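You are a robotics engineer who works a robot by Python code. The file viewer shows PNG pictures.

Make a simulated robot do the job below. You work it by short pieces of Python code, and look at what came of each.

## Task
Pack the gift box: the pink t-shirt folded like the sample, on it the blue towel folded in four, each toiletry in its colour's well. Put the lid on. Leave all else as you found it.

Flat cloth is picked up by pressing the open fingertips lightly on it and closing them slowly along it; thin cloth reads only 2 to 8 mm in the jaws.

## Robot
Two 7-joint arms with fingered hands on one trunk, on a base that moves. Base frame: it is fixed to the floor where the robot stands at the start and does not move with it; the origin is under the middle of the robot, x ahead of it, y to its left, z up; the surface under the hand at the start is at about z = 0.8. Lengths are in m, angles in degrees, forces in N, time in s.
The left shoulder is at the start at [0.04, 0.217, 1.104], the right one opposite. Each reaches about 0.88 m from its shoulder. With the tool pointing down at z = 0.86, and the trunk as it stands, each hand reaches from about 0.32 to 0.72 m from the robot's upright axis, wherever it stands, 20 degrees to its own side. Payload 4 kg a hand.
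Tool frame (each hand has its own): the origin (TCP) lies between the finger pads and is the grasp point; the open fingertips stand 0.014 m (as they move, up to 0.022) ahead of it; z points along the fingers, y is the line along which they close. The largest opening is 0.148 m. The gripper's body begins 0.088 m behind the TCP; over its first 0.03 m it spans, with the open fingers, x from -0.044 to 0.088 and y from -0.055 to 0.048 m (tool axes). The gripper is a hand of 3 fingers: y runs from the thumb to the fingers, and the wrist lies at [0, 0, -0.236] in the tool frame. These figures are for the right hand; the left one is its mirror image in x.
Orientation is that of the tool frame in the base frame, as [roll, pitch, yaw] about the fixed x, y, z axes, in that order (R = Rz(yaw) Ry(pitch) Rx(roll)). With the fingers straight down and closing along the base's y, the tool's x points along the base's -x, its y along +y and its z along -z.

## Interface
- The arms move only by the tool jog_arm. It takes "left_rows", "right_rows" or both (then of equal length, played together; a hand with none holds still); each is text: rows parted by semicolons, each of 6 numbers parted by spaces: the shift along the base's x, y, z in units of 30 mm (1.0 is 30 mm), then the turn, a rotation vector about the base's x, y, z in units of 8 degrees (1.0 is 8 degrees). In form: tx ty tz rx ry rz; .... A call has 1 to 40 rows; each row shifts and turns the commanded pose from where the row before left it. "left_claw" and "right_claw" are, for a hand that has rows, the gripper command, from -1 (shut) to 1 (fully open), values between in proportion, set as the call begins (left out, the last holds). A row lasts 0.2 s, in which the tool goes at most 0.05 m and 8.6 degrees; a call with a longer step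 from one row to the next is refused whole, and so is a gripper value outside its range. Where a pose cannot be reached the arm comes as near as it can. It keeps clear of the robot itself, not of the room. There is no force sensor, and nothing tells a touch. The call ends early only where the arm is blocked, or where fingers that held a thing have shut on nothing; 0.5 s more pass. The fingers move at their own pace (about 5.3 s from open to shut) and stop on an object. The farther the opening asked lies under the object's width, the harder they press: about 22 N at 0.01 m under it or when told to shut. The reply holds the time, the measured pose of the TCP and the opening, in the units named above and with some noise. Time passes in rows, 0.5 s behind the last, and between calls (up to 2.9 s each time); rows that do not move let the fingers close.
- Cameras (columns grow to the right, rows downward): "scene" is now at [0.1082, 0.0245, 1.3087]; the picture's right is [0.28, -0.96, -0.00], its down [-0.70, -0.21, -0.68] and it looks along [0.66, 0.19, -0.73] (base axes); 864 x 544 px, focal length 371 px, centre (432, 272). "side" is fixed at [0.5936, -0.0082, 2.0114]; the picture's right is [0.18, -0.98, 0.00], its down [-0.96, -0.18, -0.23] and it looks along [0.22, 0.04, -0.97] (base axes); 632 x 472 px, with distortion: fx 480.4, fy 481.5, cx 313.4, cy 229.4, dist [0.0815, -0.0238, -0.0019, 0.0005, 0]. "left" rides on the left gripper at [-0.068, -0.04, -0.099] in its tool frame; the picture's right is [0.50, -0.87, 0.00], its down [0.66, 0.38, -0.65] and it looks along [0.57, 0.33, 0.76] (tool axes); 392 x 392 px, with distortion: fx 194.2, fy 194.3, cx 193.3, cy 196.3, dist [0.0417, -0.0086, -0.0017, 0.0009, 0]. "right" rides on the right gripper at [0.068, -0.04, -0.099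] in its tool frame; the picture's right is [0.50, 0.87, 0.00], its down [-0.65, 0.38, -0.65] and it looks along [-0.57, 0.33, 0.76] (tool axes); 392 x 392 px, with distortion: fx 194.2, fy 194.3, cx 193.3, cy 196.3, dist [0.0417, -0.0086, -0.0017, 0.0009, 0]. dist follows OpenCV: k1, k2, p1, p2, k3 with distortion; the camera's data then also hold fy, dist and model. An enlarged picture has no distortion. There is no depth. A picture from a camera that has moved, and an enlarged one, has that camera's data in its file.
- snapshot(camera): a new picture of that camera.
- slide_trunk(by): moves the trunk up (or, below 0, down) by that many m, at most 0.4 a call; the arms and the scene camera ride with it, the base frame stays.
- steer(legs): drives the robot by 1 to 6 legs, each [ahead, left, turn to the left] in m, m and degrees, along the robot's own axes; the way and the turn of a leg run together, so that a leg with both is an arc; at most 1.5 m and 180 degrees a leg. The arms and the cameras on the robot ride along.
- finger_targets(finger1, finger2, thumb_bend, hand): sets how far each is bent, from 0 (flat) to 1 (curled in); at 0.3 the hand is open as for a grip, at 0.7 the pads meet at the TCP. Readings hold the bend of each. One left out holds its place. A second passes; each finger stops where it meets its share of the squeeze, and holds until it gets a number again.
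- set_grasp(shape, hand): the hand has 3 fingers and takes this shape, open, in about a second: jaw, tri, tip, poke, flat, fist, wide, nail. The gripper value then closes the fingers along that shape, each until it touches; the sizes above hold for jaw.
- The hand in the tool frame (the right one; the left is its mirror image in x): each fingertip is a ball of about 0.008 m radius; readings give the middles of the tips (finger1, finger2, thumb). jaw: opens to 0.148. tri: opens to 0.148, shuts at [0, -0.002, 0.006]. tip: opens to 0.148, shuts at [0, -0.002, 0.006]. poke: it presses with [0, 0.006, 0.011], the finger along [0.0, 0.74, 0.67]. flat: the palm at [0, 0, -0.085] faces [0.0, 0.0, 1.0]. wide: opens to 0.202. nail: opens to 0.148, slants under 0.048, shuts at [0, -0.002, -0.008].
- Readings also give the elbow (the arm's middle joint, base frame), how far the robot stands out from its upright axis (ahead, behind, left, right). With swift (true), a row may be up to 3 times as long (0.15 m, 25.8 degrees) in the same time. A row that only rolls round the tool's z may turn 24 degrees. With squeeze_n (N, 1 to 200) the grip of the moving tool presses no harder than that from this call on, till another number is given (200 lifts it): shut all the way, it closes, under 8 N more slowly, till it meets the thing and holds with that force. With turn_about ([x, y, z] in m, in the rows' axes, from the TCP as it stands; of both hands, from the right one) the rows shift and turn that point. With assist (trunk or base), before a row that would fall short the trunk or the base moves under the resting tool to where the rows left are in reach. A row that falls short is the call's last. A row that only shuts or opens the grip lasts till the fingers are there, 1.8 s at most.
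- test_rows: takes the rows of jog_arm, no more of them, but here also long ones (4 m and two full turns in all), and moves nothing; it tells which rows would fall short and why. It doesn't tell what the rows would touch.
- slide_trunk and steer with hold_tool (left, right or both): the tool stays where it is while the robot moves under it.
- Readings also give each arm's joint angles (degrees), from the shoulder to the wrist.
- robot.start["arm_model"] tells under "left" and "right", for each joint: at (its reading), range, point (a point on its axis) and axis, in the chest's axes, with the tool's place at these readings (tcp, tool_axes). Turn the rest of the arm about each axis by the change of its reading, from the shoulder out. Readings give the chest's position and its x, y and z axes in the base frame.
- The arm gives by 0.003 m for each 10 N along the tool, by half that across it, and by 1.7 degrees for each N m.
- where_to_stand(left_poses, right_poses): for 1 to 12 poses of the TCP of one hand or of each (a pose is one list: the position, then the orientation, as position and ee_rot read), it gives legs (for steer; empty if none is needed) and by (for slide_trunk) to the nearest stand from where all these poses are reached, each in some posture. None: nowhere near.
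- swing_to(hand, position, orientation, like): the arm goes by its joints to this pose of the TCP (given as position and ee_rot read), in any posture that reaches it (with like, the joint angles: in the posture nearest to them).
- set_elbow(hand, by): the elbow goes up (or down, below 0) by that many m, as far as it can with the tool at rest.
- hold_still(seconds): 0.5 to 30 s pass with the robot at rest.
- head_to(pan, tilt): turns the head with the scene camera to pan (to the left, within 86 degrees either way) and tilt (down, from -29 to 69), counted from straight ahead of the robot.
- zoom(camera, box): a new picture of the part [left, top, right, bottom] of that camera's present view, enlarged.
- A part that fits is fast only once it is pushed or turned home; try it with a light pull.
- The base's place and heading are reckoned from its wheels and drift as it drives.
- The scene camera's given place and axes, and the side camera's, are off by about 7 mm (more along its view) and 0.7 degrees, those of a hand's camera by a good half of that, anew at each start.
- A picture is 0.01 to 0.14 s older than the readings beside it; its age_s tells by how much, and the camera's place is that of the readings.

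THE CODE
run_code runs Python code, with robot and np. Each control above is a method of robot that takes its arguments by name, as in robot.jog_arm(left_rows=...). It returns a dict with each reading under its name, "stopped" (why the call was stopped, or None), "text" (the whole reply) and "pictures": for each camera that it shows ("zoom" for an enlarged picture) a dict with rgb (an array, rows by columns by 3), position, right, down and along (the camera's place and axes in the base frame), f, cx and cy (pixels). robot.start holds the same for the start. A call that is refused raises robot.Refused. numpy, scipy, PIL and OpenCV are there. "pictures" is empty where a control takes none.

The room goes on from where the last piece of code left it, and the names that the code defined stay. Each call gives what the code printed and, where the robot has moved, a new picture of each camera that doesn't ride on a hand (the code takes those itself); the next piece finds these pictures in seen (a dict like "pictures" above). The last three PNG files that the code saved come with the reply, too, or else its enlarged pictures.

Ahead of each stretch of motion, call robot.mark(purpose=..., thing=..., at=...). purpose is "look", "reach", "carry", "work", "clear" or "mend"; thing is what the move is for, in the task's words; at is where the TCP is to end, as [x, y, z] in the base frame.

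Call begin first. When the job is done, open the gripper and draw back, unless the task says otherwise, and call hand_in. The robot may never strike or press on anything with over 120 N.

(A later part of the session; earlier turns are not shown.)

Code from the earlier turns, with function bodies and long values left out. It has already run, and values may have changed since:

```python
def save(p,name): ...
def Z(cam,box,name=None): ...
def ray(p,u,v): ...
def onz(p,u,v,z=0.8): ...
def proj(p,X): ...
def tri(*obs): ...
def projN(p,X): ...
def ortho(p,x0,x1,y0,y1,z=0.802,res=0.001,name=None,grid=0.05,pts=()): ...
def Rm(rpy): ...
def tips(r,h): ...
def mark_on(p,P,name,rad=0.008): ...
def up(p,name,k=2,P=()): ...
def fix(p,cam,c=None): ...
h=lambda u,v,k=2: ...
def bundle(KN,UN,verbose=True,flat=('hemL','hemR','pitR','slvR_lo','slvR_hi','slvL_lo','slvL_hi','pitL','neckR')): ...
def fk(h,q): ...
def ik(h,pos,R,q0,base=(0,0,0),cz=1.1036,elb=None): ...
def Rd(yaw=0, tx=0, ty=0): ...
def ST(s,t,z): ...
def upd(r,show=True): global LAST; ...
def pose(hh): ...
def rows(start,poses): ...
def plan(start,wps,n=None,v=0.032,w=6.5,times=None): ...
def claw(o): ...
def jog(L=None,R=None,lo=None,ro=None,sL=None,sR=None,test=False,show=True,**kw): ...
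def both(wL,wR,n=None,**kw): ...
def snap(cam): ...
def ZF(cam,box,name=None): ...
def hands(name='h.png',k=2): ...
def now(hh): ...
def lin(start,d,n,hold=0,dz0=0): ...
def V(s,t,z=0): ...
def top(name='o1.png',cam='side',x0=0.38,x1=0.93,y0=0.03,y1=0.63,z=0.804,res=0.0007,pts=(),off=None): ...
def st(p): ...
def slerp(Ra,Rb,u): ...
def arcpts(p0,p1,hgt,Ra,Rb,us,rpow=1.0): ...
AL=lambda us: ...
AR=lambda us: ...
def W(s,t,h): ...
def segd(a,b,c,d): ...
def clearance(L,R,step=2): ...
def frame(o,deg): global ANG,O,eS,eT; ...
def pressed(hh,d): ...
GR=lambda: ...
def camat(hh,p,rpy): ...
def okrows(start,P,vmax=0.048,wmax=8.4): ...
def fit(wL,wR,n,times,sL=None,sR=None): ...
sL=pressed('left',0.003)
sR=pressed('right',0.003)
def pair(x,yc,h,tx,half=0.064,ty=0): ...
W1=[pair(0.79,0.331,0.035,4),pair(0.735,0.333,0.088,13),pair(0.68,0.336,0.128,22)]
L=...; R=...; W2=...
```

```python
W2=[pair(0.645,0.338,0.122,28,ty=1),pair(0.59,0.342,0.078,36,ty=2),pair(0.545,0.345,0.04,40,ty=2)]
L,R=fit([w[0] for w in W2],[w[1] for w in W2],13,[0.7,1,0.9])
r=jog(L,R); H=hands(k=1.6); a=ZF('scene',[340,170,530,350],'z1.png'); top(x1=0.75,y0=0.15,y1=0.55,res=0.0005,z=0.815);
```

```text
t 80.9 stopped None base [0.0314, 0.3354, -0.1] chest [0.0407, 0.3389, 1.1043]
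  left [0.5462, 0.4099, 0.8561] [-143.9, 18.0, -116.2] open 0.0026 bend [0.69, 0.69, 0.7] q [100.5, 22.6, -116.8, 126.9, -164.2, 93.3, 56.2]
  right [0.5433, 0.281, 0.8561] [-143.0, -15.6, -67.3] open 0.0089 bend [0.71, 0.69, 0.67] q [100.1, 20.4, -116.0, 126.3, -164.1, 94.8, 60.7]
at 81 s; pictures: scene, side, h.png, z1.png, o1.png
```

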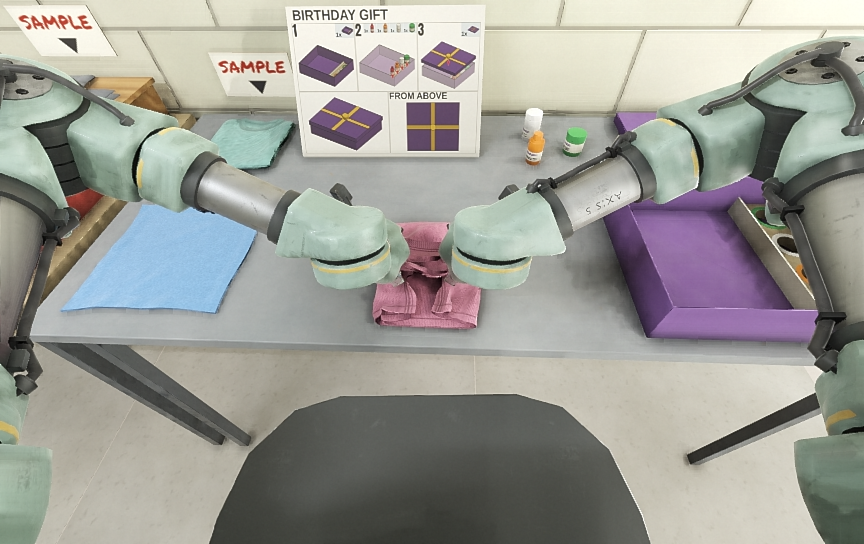

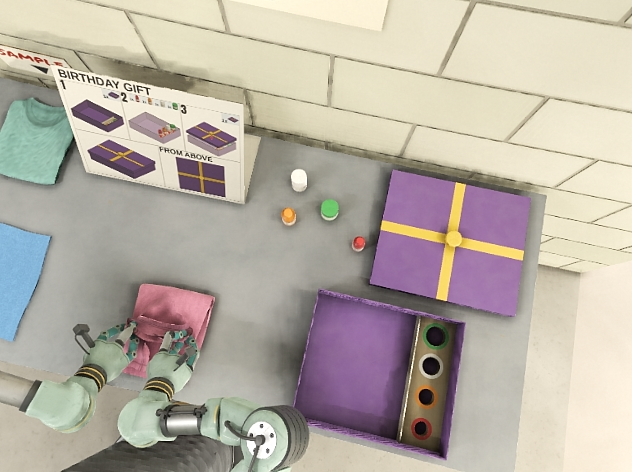

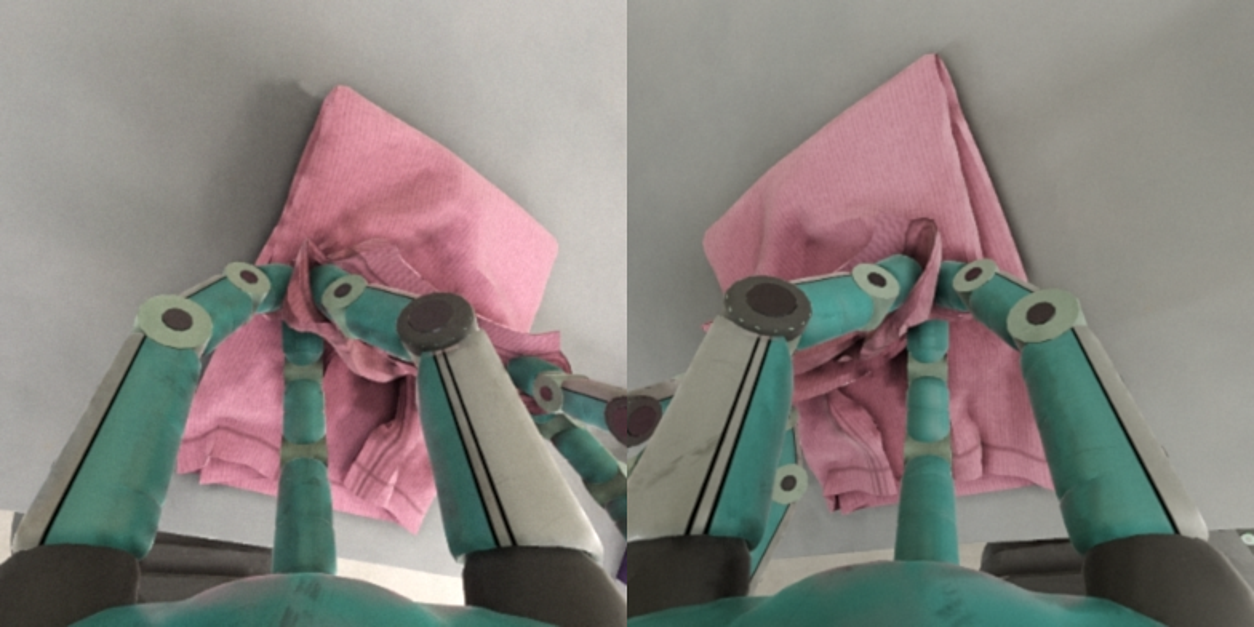

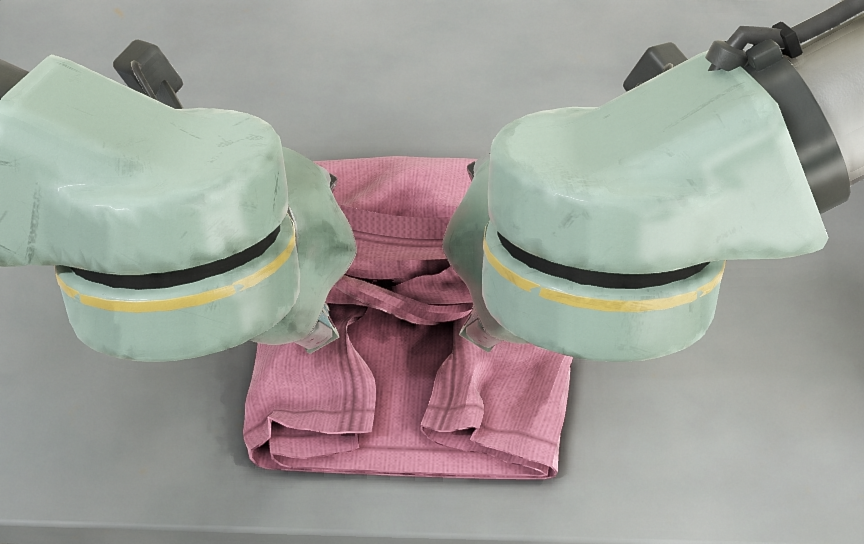

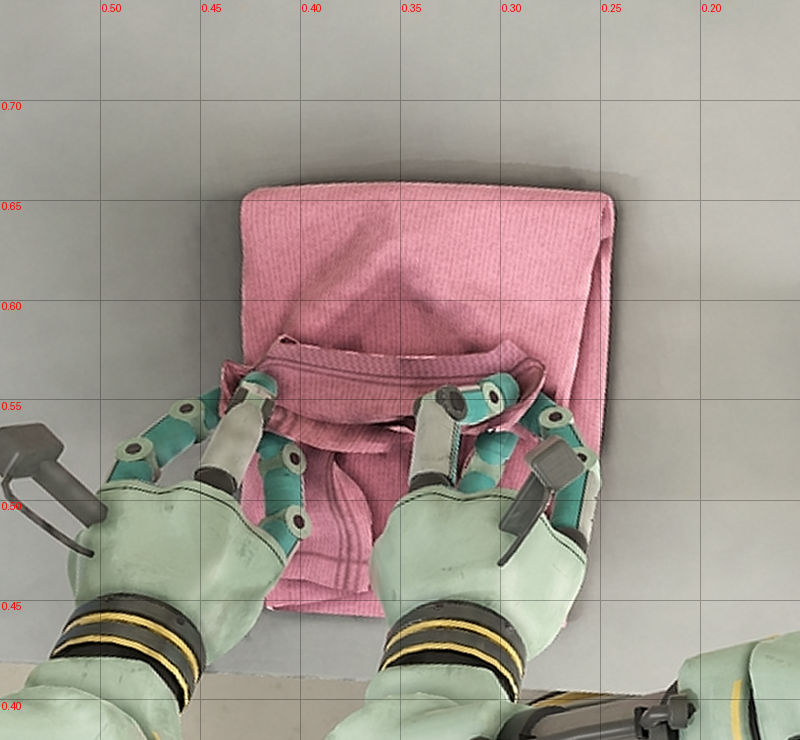

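```python
W2=[pair(0.528,0.346,0.03,38,ty=2)]
L,R=fit([w[0] for w in W2],[w[1] for w in W2],4,[1]); r=jog(L,R,show=False)
robot.mark(purpose='clear',thing='pink t-shirt',at=[0.52,0.415,0.853])
r=jog(lin(pose('left'),[-0.006,0.004,0.007],7),lin(pose('right'),[-0.006,-0.004,0.007],7),lo=0.045,ro=0.045)
H=hands(k=1.6); a=ZF('scene',[340,170,530,350],'z1.png'); top(x1=0.75,y0=0.15,y1=0.55,res=0.0005,z=0.815);
print(tips(r,'left'),tips(r,'right'))
```

```text
t 84.4 stopped None base [0.0314, 0.3354, -0.1] chest [0.0404, 0.3389, 1.1042]
  left [0.5232, 0.4139, 0.8535] [-145.7, 17.7, -116.7] open 0.0451 bend [0.58, 0.58, 0.58] q [100.7, 22.6, -116.9, 130.6, -164.0, 96.0, 57.2]
  right [0.5207, 0.2779, 0.8535] [-144.0, -15.1, -67.0] open 0.0462 bend [0.57, 0.58, 0.57] q [100.1, 20.4, -116.2, 130.2, -164.8, 97.6, 62.3]
[[0.528  0.4436 0.8491]
 [0.5053 0.3988 0.8331]
 [0.5473 0.3968 0.8652]] [[0.523  0.2463 0.8468]
 [0.5045 0.2949 0.8336]
 [0.5455 0.2929 0.8664]]
at 85 s; pictures: scene, side, h.png, z1.png, o1.png
```

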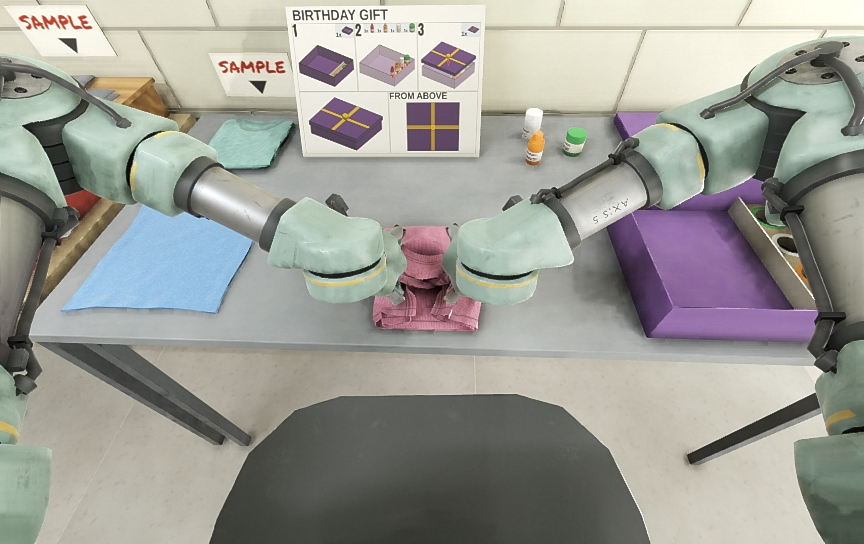

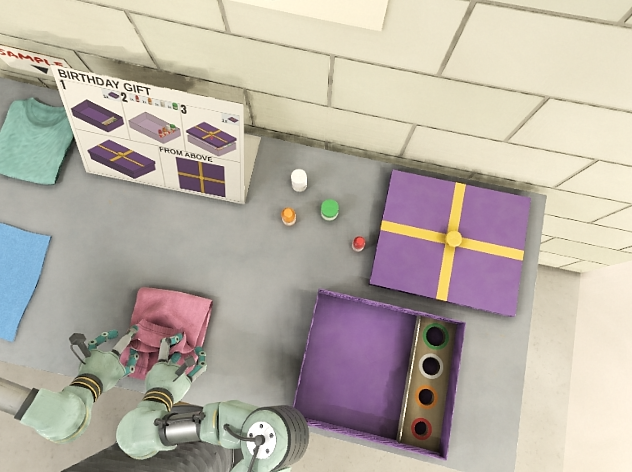

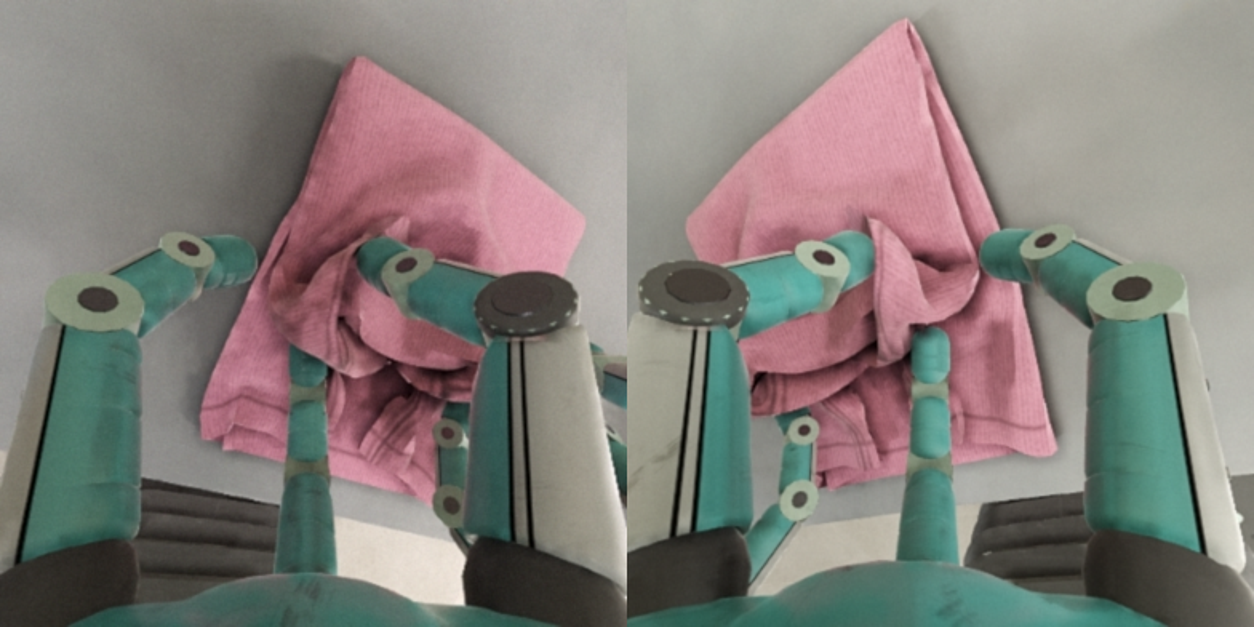

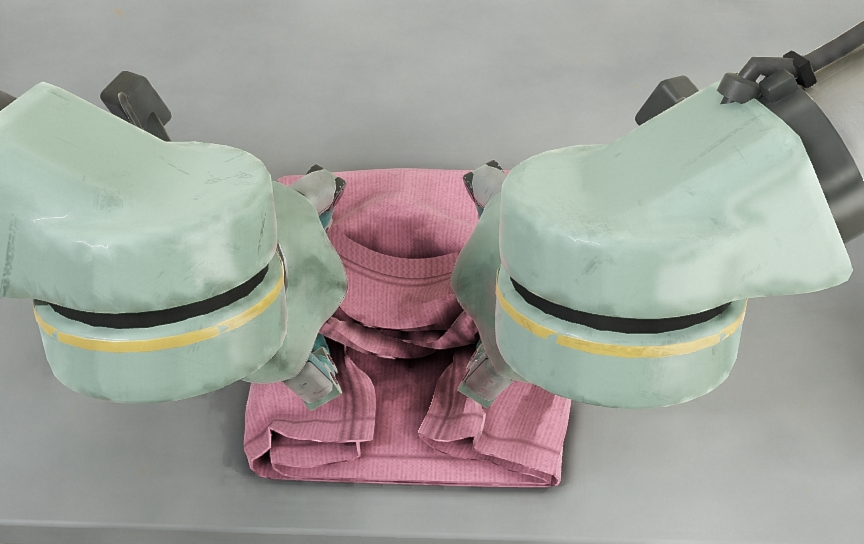

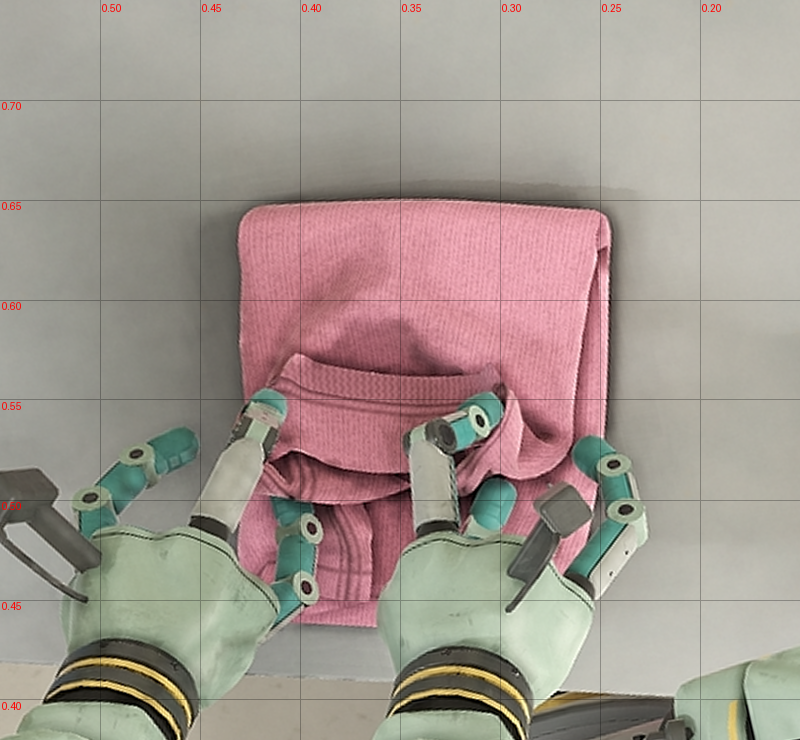

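```python
sd=snap('side')
def sidept(x,y,z=0.815): return (sd,*proj(sd,[x,y,z]))
hl=lambda u,v:(H[0],(u+.5)/1.6-.5,(v+.5)/1.6-.5); hr=lambda u,v:(H[1],(u-627+.5)/1.6-.5,(v+.5)/1.6-.5)
print('neckL',tri(sidept(0.573,0.402),hl(407,215)))
print('neckR',tri(sidept(0.567,0.301),hr(868,217)))
print('foldL',tri(sidept(0.646,0.424),hl(355,57),hr(688,222)))
print('foldR',tri(sidept(0.645,0.25),hl(584,218),hr(908,18)))
a=ZF('left',[130,60,392,300]); up(a,'z1.png',2); a=ZF('right',[0,60,262,300]); up(a,'z2.png',2)
```

```text
neckL (array([0.5734, 0.3878, 0.8563]), [0.0002, 0.0002])
neckR (array([0.5682, 0.2925, 0.8434]), [0.0014, 0.0014])
foldL (array([0.6437, 0.4242, 0.8207]), [0.0029, 0.001, 0.0026])
foldR (array([0.6441, 0.2461, 0.8219]), [0.0024, 0.0003, 0.0024])
at 85 s; pictures: z1.png, z2.png
```

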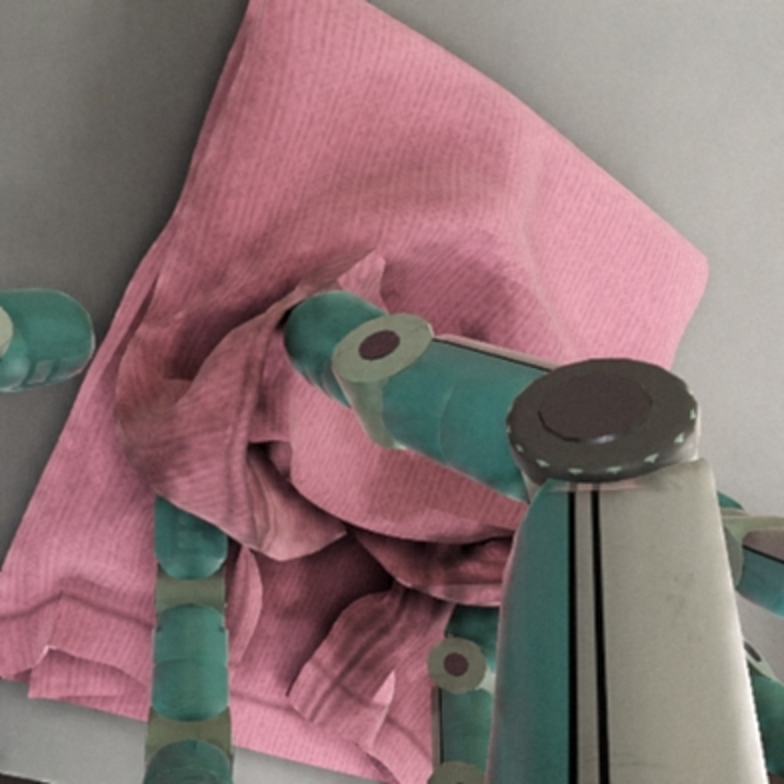

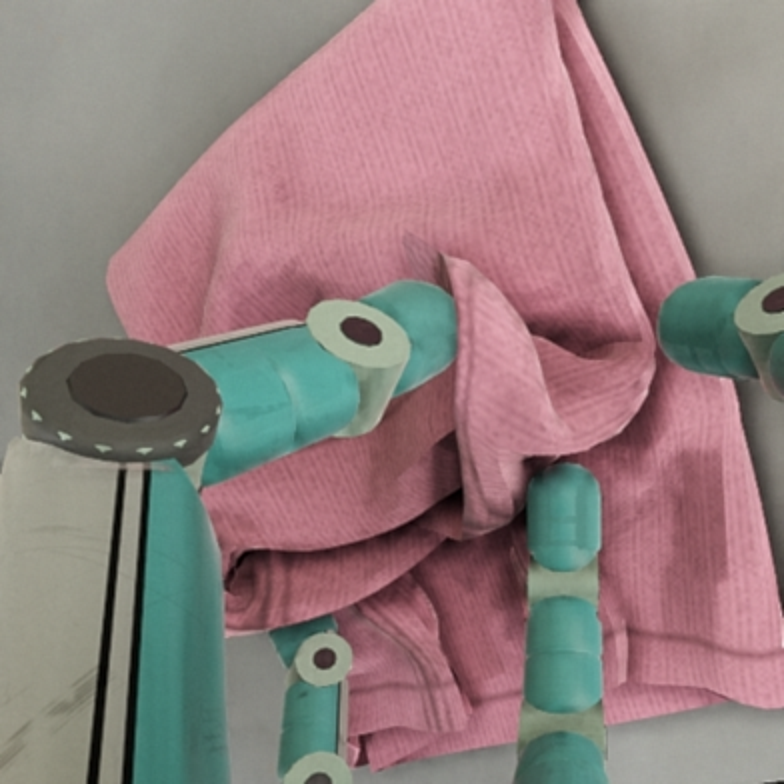

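```python
def pr(x,z,tx,yl=0.417,yr=0.264): return (np.array([x,yl,z]),Rd(57.9,tx,0)),(np.array([x,yr,z]),Rd(117.9,tx,0))
W3=[pr(0.505,0.885,30,0.416,0.274),pr(0.52,0.905,12),pr(0.543,0.885,0),pr(0.545,0.848,-4)]
L,R=fit([w[0] for w in W3],[w[1] for w in W3],16,[1,1,1,1])
W4=[pr(0.49,0.847,-4,0.42,0.267),pr(0.43,0.842,-4,0.423,0.27),pr(0.405,0.85,-3,0.425,0.27),pr(0.41,0.89,0,0.425,0.27)]
L2=plan(L[-1],[w[0] for w in W4],n=15,times=[1,1,0.5,0.6]); R2=plan(R[-1],[w[1] for w in W4],n=15,times=[1,1,0.5,0.6])
t=jog(L+L2,R+R2,test=True)
if 'every row' in t['text']:
    robot.mark(purpose='work',thing='pink t-shirt, stroke the collar end flat',at=[0.41,0.425,0.89])
    r=jog(L,R,lo=0.115,ro=0.115); print(tips(r,'left'),tips(r,'right'))
    H=hands(k=1.6); a=ZF('scene',[340,170,530,350],'z1.png'); top(x1=0.75,y0=0.15,y1=0.55,res=0.0005,z=0.815);
```

```text
every row is in reach
left fingertips at the last pose, as now bent (base frame): [[0.411, 0.455, 0.884], [0.383, 0.409, 0.884], [0.436, 0.408, 0.884]]
right fingertips at the last pose, as now bent (base frame): [[0.408, 0.239, 0.884], [0.384, 0.286, 0.884], [0.437, 0.285, 0.884]]
t 88.4 stopped None base [0.0314, 0.3354, -0.1] chest [0.0412, 0.3388, 1.102]
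  left [0.5451, 0.4165, 0.8477] [176.6, -1.9, -122.1] open 0.114 bend [0.39, 0.39, 0.4] q [98.3, 20.4, -106.2, 90.2, -106.8, 93.7, 6.8]
  right [0.5441, 0.2641, 0.8483] [176.0, 1.5, -62.2] open 0.1121 bend [0.39, 0.39, 0.4] q [98.6, 19.7, -106.6, 89.8, -106.2, 93.9, 11.1]
[[0.5459 0.4814 0.8418]
 [0.4861 0.3856 0.8452]
 [0.6003 0.3814 0.8374]] [[0.542  0.1997 0.8435]
 [0.4888 0.2994 0.8457]
 [0.6006 0.295  0.838 ]]
at 89 s; pictures: scene, side, h.png, z1.png, o1.png
```

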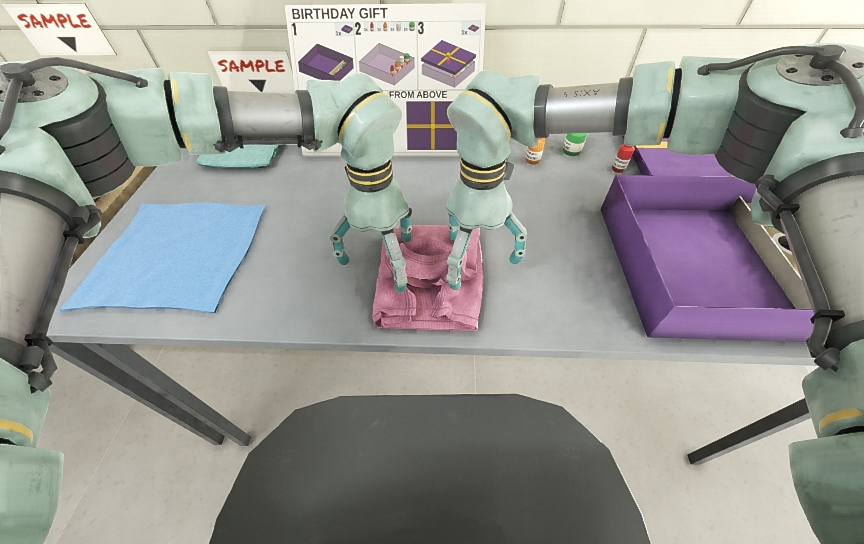

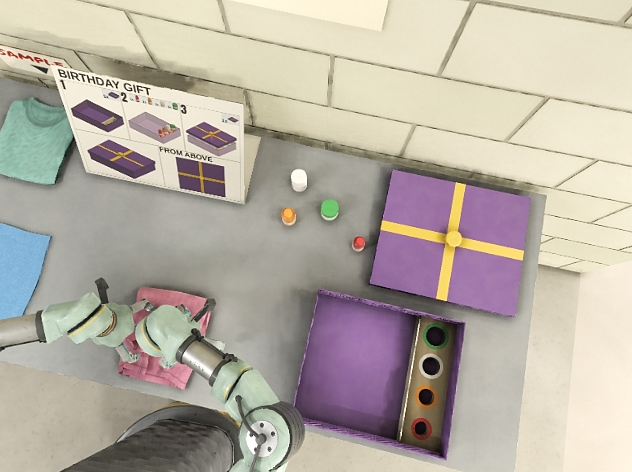

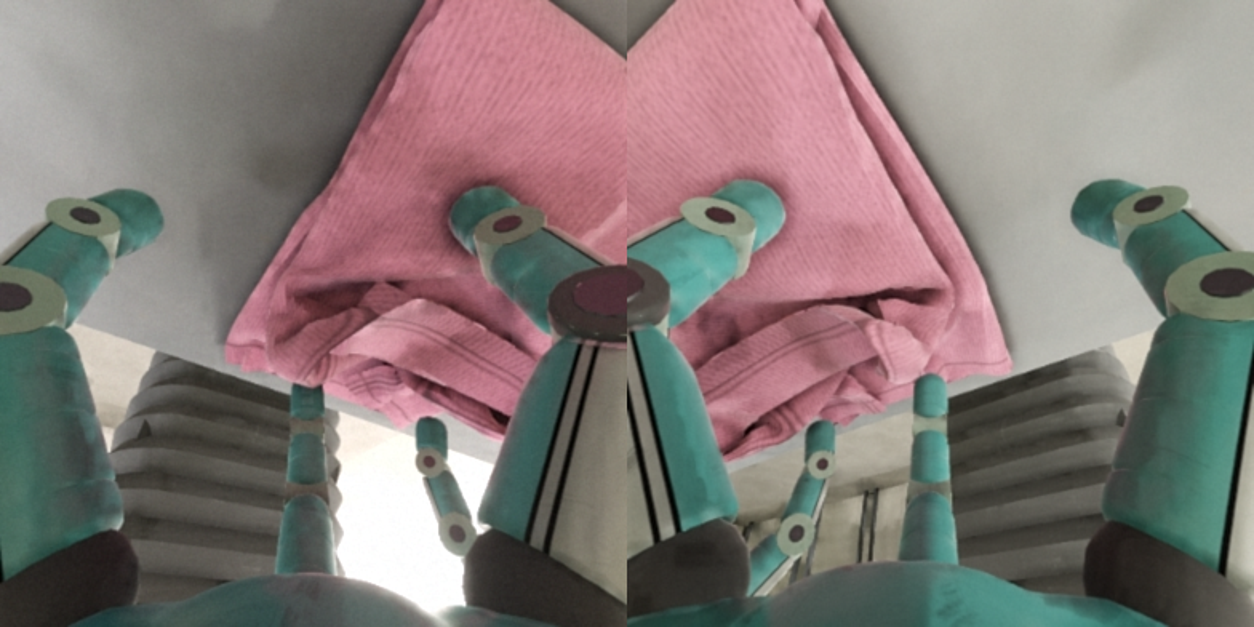

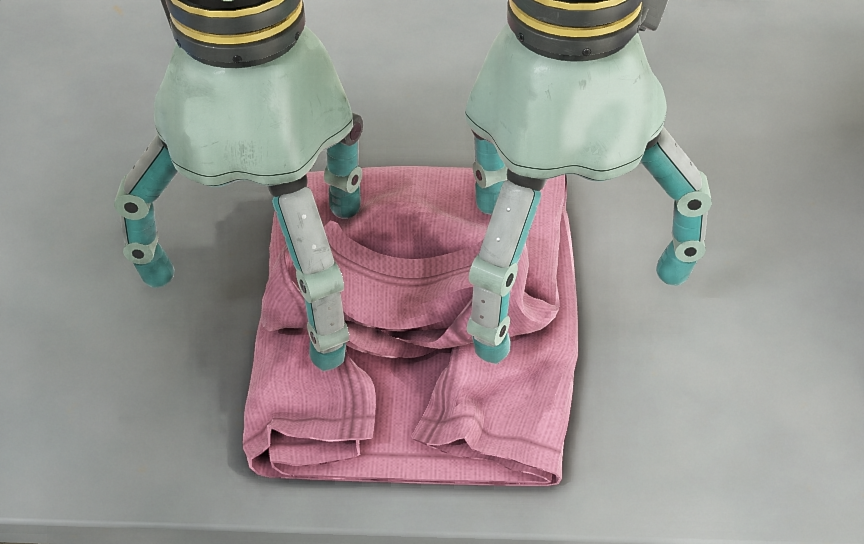

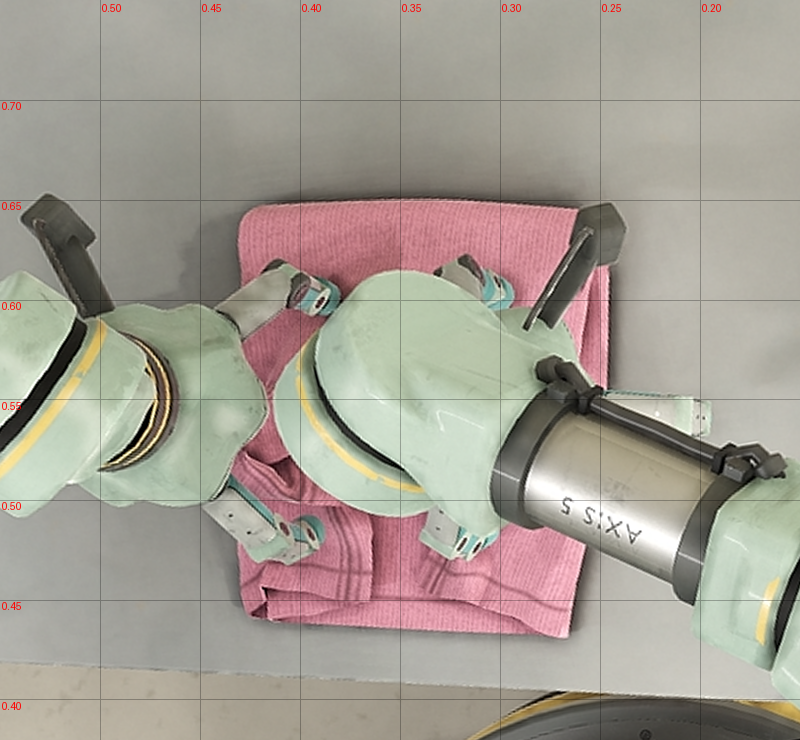

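```python
W4=[pr(0.525,0.852,-4,0.418,0.265),pr(0.49,0.852,-4,0.42,0.267),pr(0.45,0.852,-4,0.422,0.269)]
L,R=fit([w[0] for w in W4],[w[1] for w in W4],10,[0.6,1,1])
r=jog(L,R); H=hands(k=1.6); a=ZF('scene',[340,170,530,350],'z1.png'); top(x1=0.75,y0=0.15,y1=0.55,res=0.0005,z=0.815);
```

```text
t 91.0 stopped None base [0.0314, 0.3354, -0.1] chest [0.0406, 0.3389, 1.1024]
  left [0.4501, 0.4218, 0.8524] [176.9, -2.3, -121.6] open 0.114 bend [0.39, 0.39, 0.4] q [99.6, 26.3, -105.0, 113.9, -109.9, 91.5, 26.3]
  right [0.4502, 0.2686, 0.8521] [176.9, 2.1, -62.1] open 0.1121 bend [0.39, 0.39, 0.4] q [98.7, 24.5, -103.9, 113.0, -110.5, 92.4, 30.9]
at 91 s; pictures: scene, side, h.png, z1.png, o1.png
```

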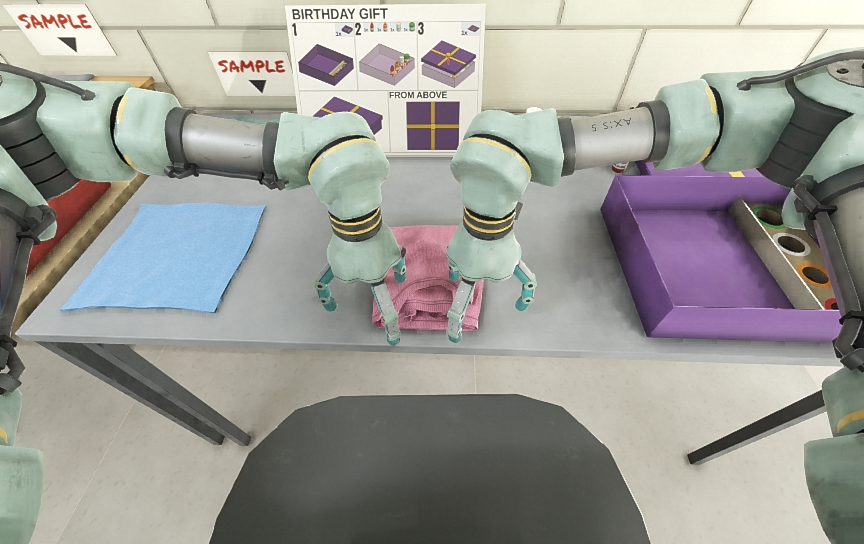

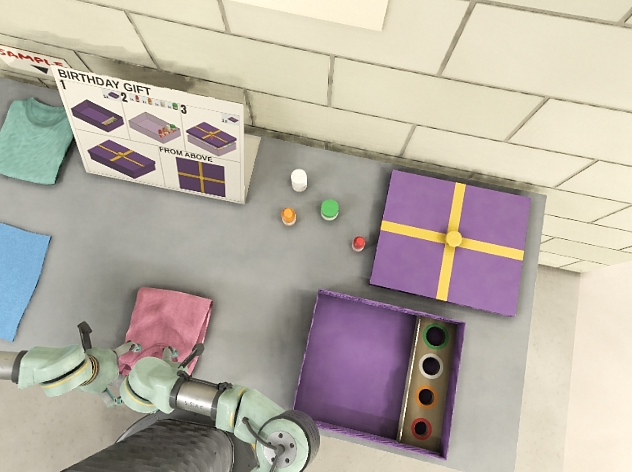

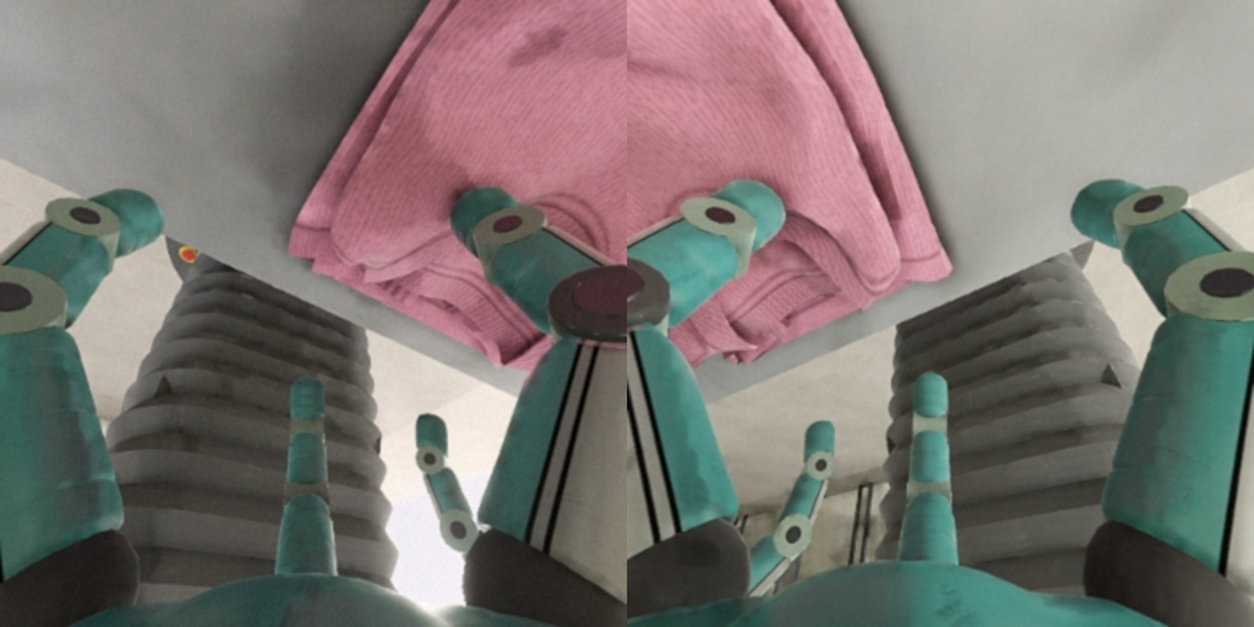

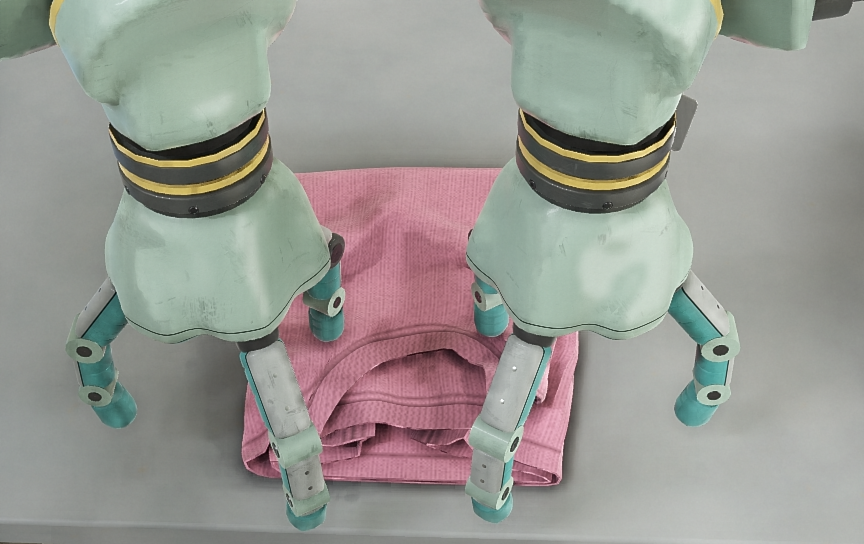

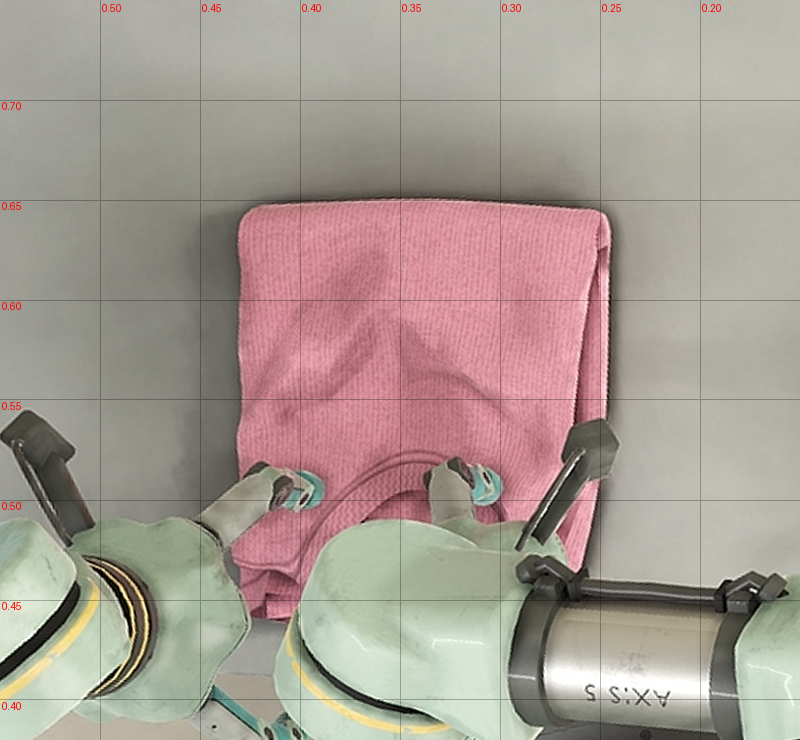

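```python
W4=[pr(0.425,0.843,-4,0.425,0.267),pr(0.395,0.838,-4,0.429,0.266),pr(0.385,0.86,-2,0.44,0.255),pr(0.44,0.90,0,0.465,0.225)]
L,R=fit([w[0] for w in W4],[w[1] for w in W4],14,[1,1,0.6,1])
t=jog(L,R,test=True)
if 'every row' in t['text']:
    r=jog(L,R); H=hands(k=1.6); a=ZF('scene',[350,205,510,345],'z1.png'); top(x1=0.75,y0=0.15,y1=0.55,res=0.0005,z=0.815);
```

```text
every row is in reach
left fingertips at the last pose, as now bent (base frame): [[0.442, 0.53, 0.894], [0.381, 0.435, 0.894], [0.495, 0.43, 0.894]]
right fingertips at the last pose, as now bent (base frame): [[0.438, 0.161, 0.894], [0.385, 0.261, 0.894], [0.497, 0.256, 0.893]]
t 94.7 stopped None base [0.0314, 0.3354, -0.1] chest [0.0405, 0.3388, 1.1024]
  left [0.4396, 0.4654, 0.9001] [179.7, -0.2, -122.2] open 0.114 bend [0.39, 0.39, 0.4] q [106.2, 34.1, -103.7, 121.8, -109.2, 94.9, 24.4]
  right [0.4396, 0.2248, 0.8996] [179.7, 0.2, -62.0] open 0.1121 bend [0.39, 0.39, 0.4] q [105.2, 32.2, -102.4, 121.1, -109.9, 95.7, 29.8]
at 95 s; pictures: scene, side, h.png, z1.png, o1.png
```

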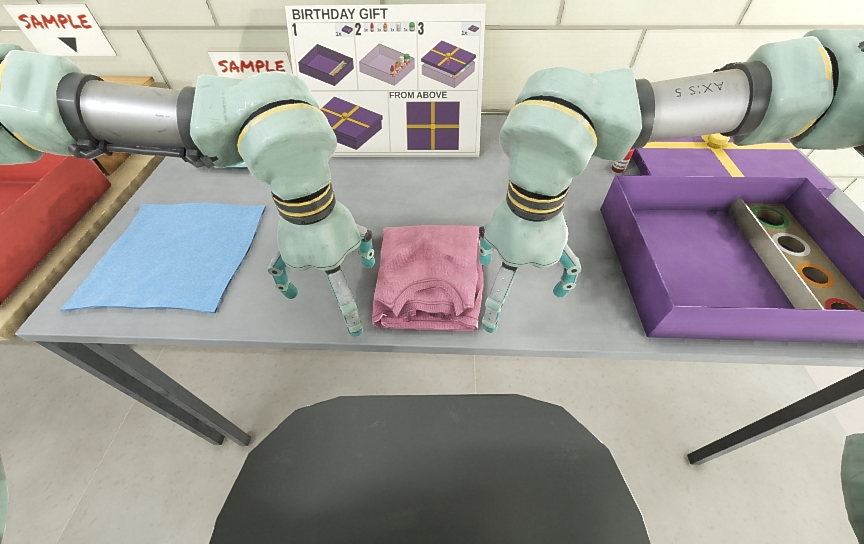

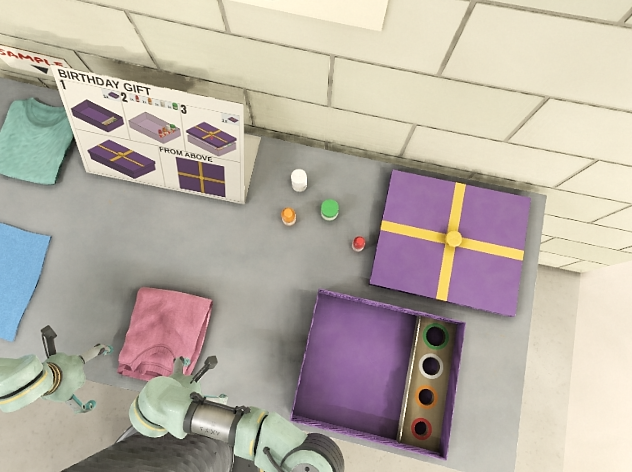

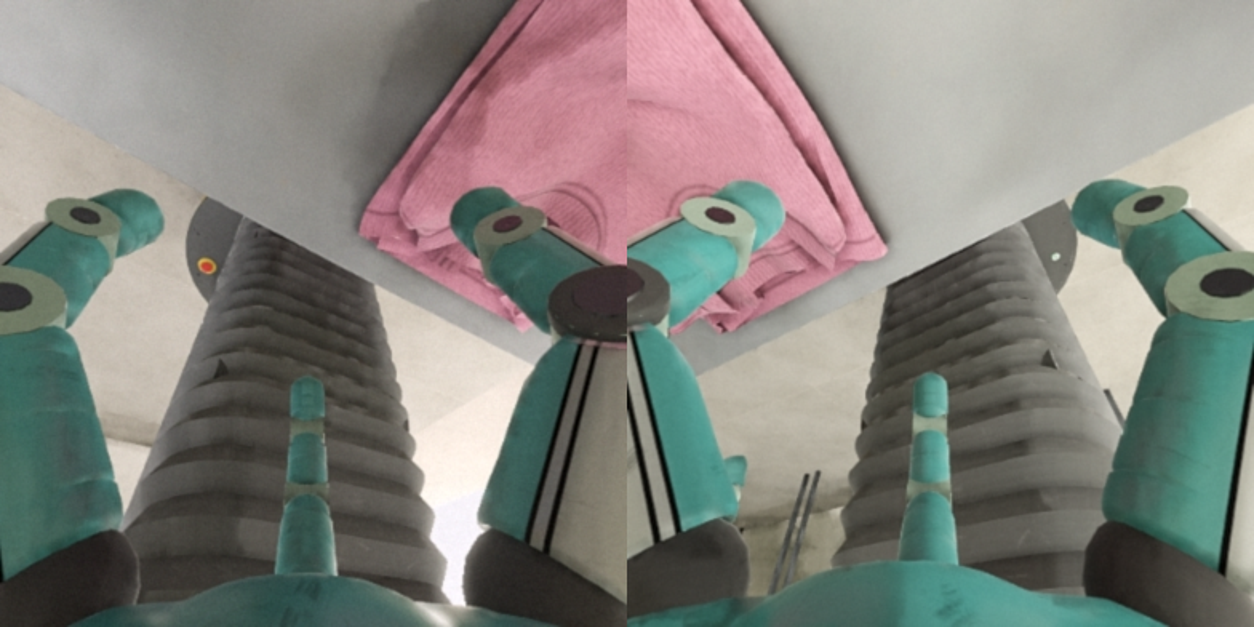

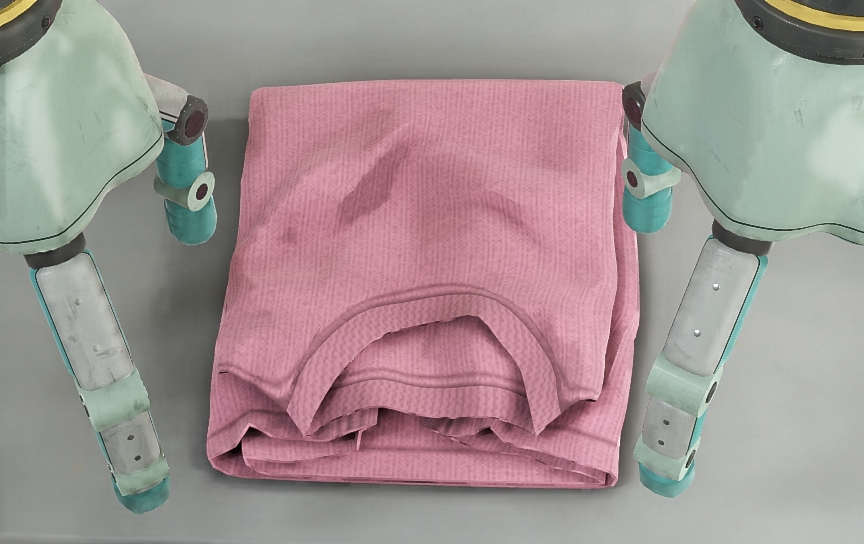

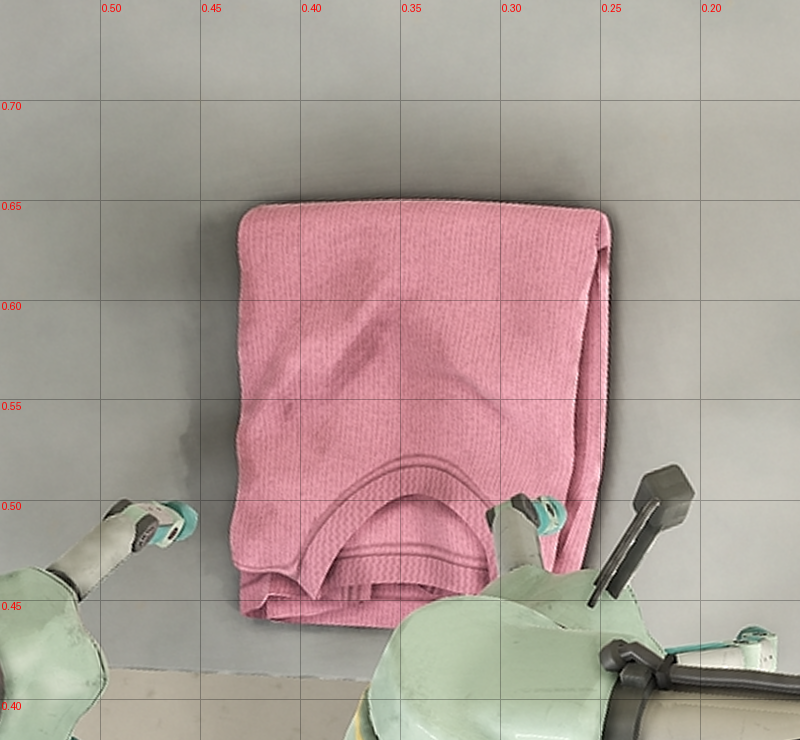

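```python
gL=np.array([0.512,0.405,0.8145]); gR=np.array([0.509,0.282,0.8145])
wL=[(np.array([0.485,0.43,0.895]),Rd(57.9)),(gL+[0,0,0.05],Rd(57.9)),(gL,Rd(57.9))]
wR=[(np.array([0.483,0.258,0.895]),Rd(117.9)),(gR+[0,0,0.05],Rd(117.9)),(gR,Rd(117.9))]
L,R=fit(wL,wR,15,[1,1,1.1]); t=jog(L+lin(L[-1],[0,-0.006,0],2),R+lin(R[-1],[0,0.006,0],2),test=True)
if 'every row' in t['text']:
    robot.mark(purpose='reach',thing='folded pink t-shirt',at=gL.round(3).tolist())
    r=jog(L,R,lo=0.06,ro=0.06); print(tips(r,'left'),tips(r,'right')); H=hands(k=1.6); a=ZF('scene',[350,205,510,345],'z1.png')
```

```text
every row is in reach
left fingertips at the last pose, as now bent (base frame): [[0.514, 0.464, 0.809], [0.454, 0.368, 0.808], [0.568, 0.363, 0.809]]
right fingertips at the last pose, as now bent (base frame): [[0.507, 0.224, 0.809], [0.454, 0.324, 0.808], [0.567, 0.319, 0.808]]
t 98.2 stopped None base [0.0314, 0.3354, -0.1] chest [0.0384, 0.3389, 1.1026]
  left [0.5125, 0.4041, 0.8209] [-179.0, 0.0, -122.1] open 0.0596 bend [0.54, 0.54, 0.54] q [95.9, 21.7, -106.7, 101.6, -114.1, 88.1, 21.0]
  right [0.5096, 0.2831, 0.8204] [-179.2, 0.1, -62.1] open 0.0611 bend [0.54, 0.54, 0.53] q [95.2, 20.5, -105.8, 101.3, -114.8, 89.0, 25.9]
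[[0.5136 0.4414 0.8141]
 [0.4789 0.3872 0.8148]
 [0.5447 0.384  0.8164]] [[0.5075 0.2453 0.8138]
 [0.4779 0.3023 0.815 ]
 [0.5438 0.3014 0.8158]]
at 98 s; pictures: scene, side, h.png, z1.png
```

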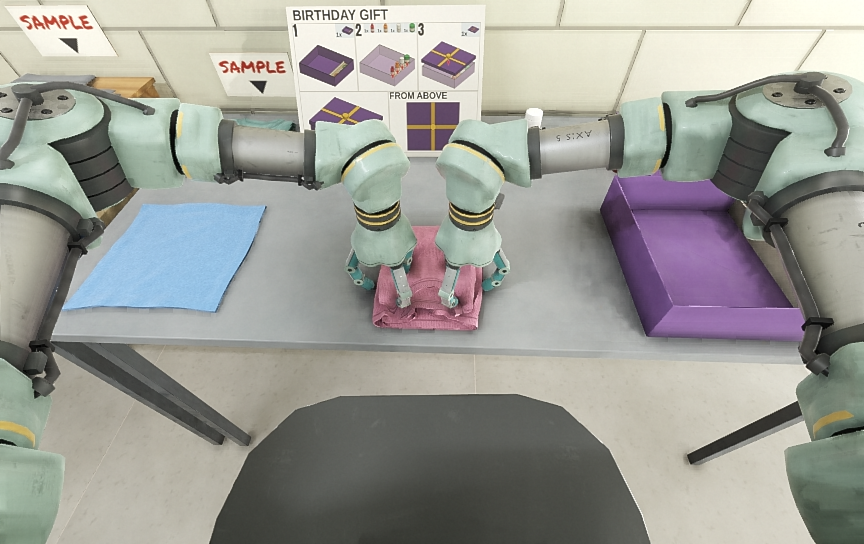

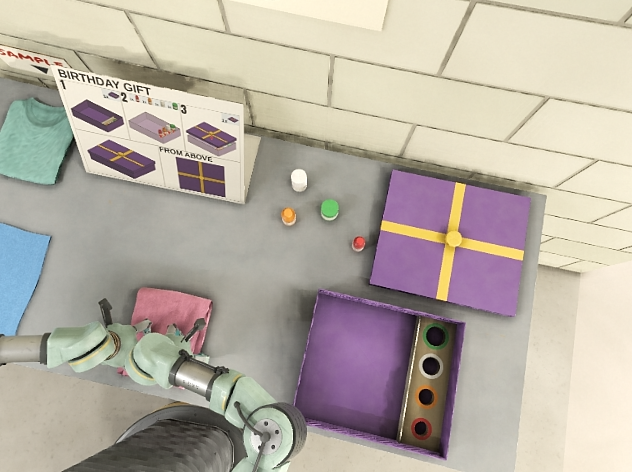

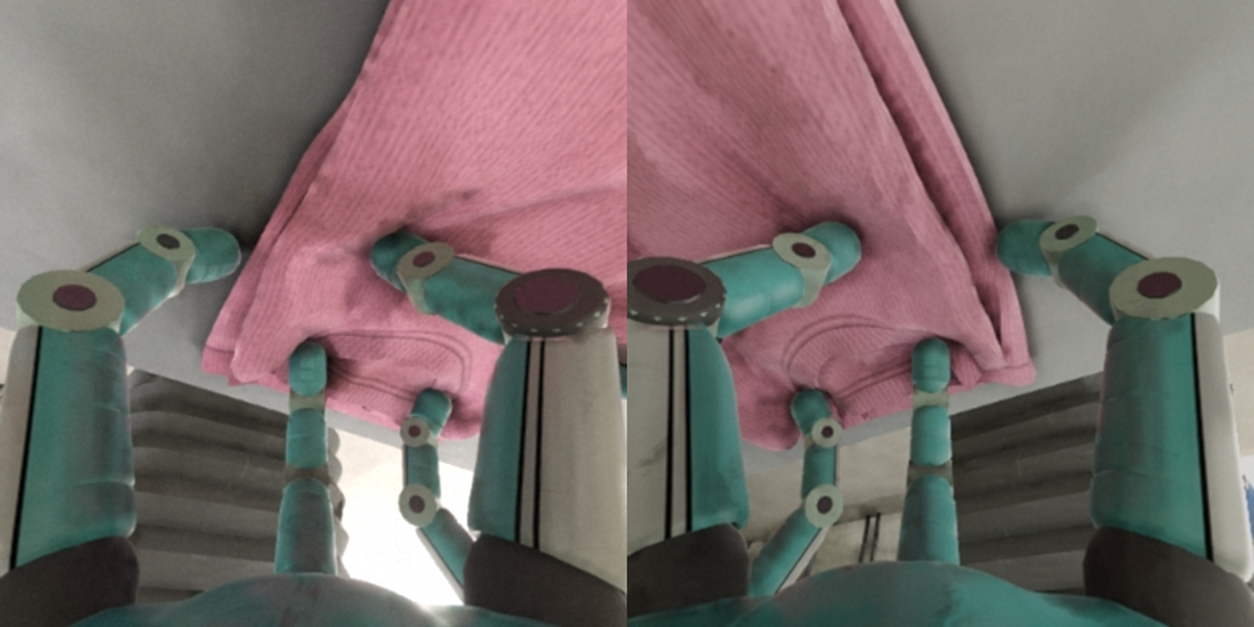

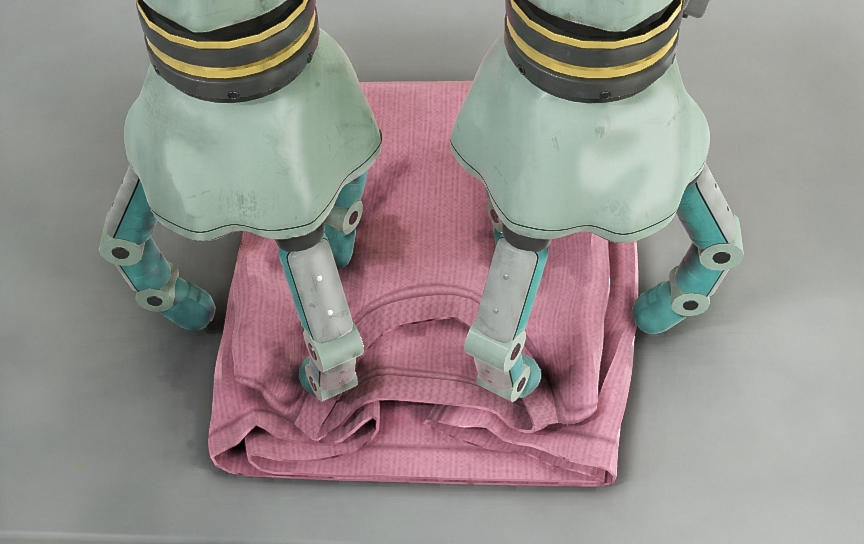

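```python
r=jog(lin(pose('left'),[0,-0.006,0],6,7,0.0015),lin(pose('right'),[0,0.006,0],6,7,0.0015),lo=0,ro=0)
print(r['left_fingertips'],r['right_fingertips']); H=hands(k=1.6); a=ZF('scene',[350,205,510,345],'z1.png')
```

```text
t 101.5 stopped None base [0.0314, 0.3354, -0.1] chest [0.0398, 0.3388, 1.1024]
  left [0.5126, 0.3972, 0.8198] [-179.4, 0.0, -122.4] open 0.0248 bend [0.74, 0.67, 0.6] q [95.8, 20.5, -106.6, 100.9, -113.9, 88.3, 21.1]
  right [0.5101, 0.2892, 0.8193] [-179.5, 0.0, -62.0] open 0.0252 bend [0.73, 0.66, 0.6] q [95.2, 19.4, -105.8, 100.6, -114.6, 89.3, 26.1]
[[0.0005, -0.0043, 0.0029], [0.0142, 0.0047, 0.0024], [-0.0007, -0.0223, 0.003]] [[0.0003, -0.0021, 0.0032], [-0.0169, 0.0067, 0.003], [0.0, -0.0221, 0.0025]]
at 102 s; pictures: scene, side, h.png, z1.png
```

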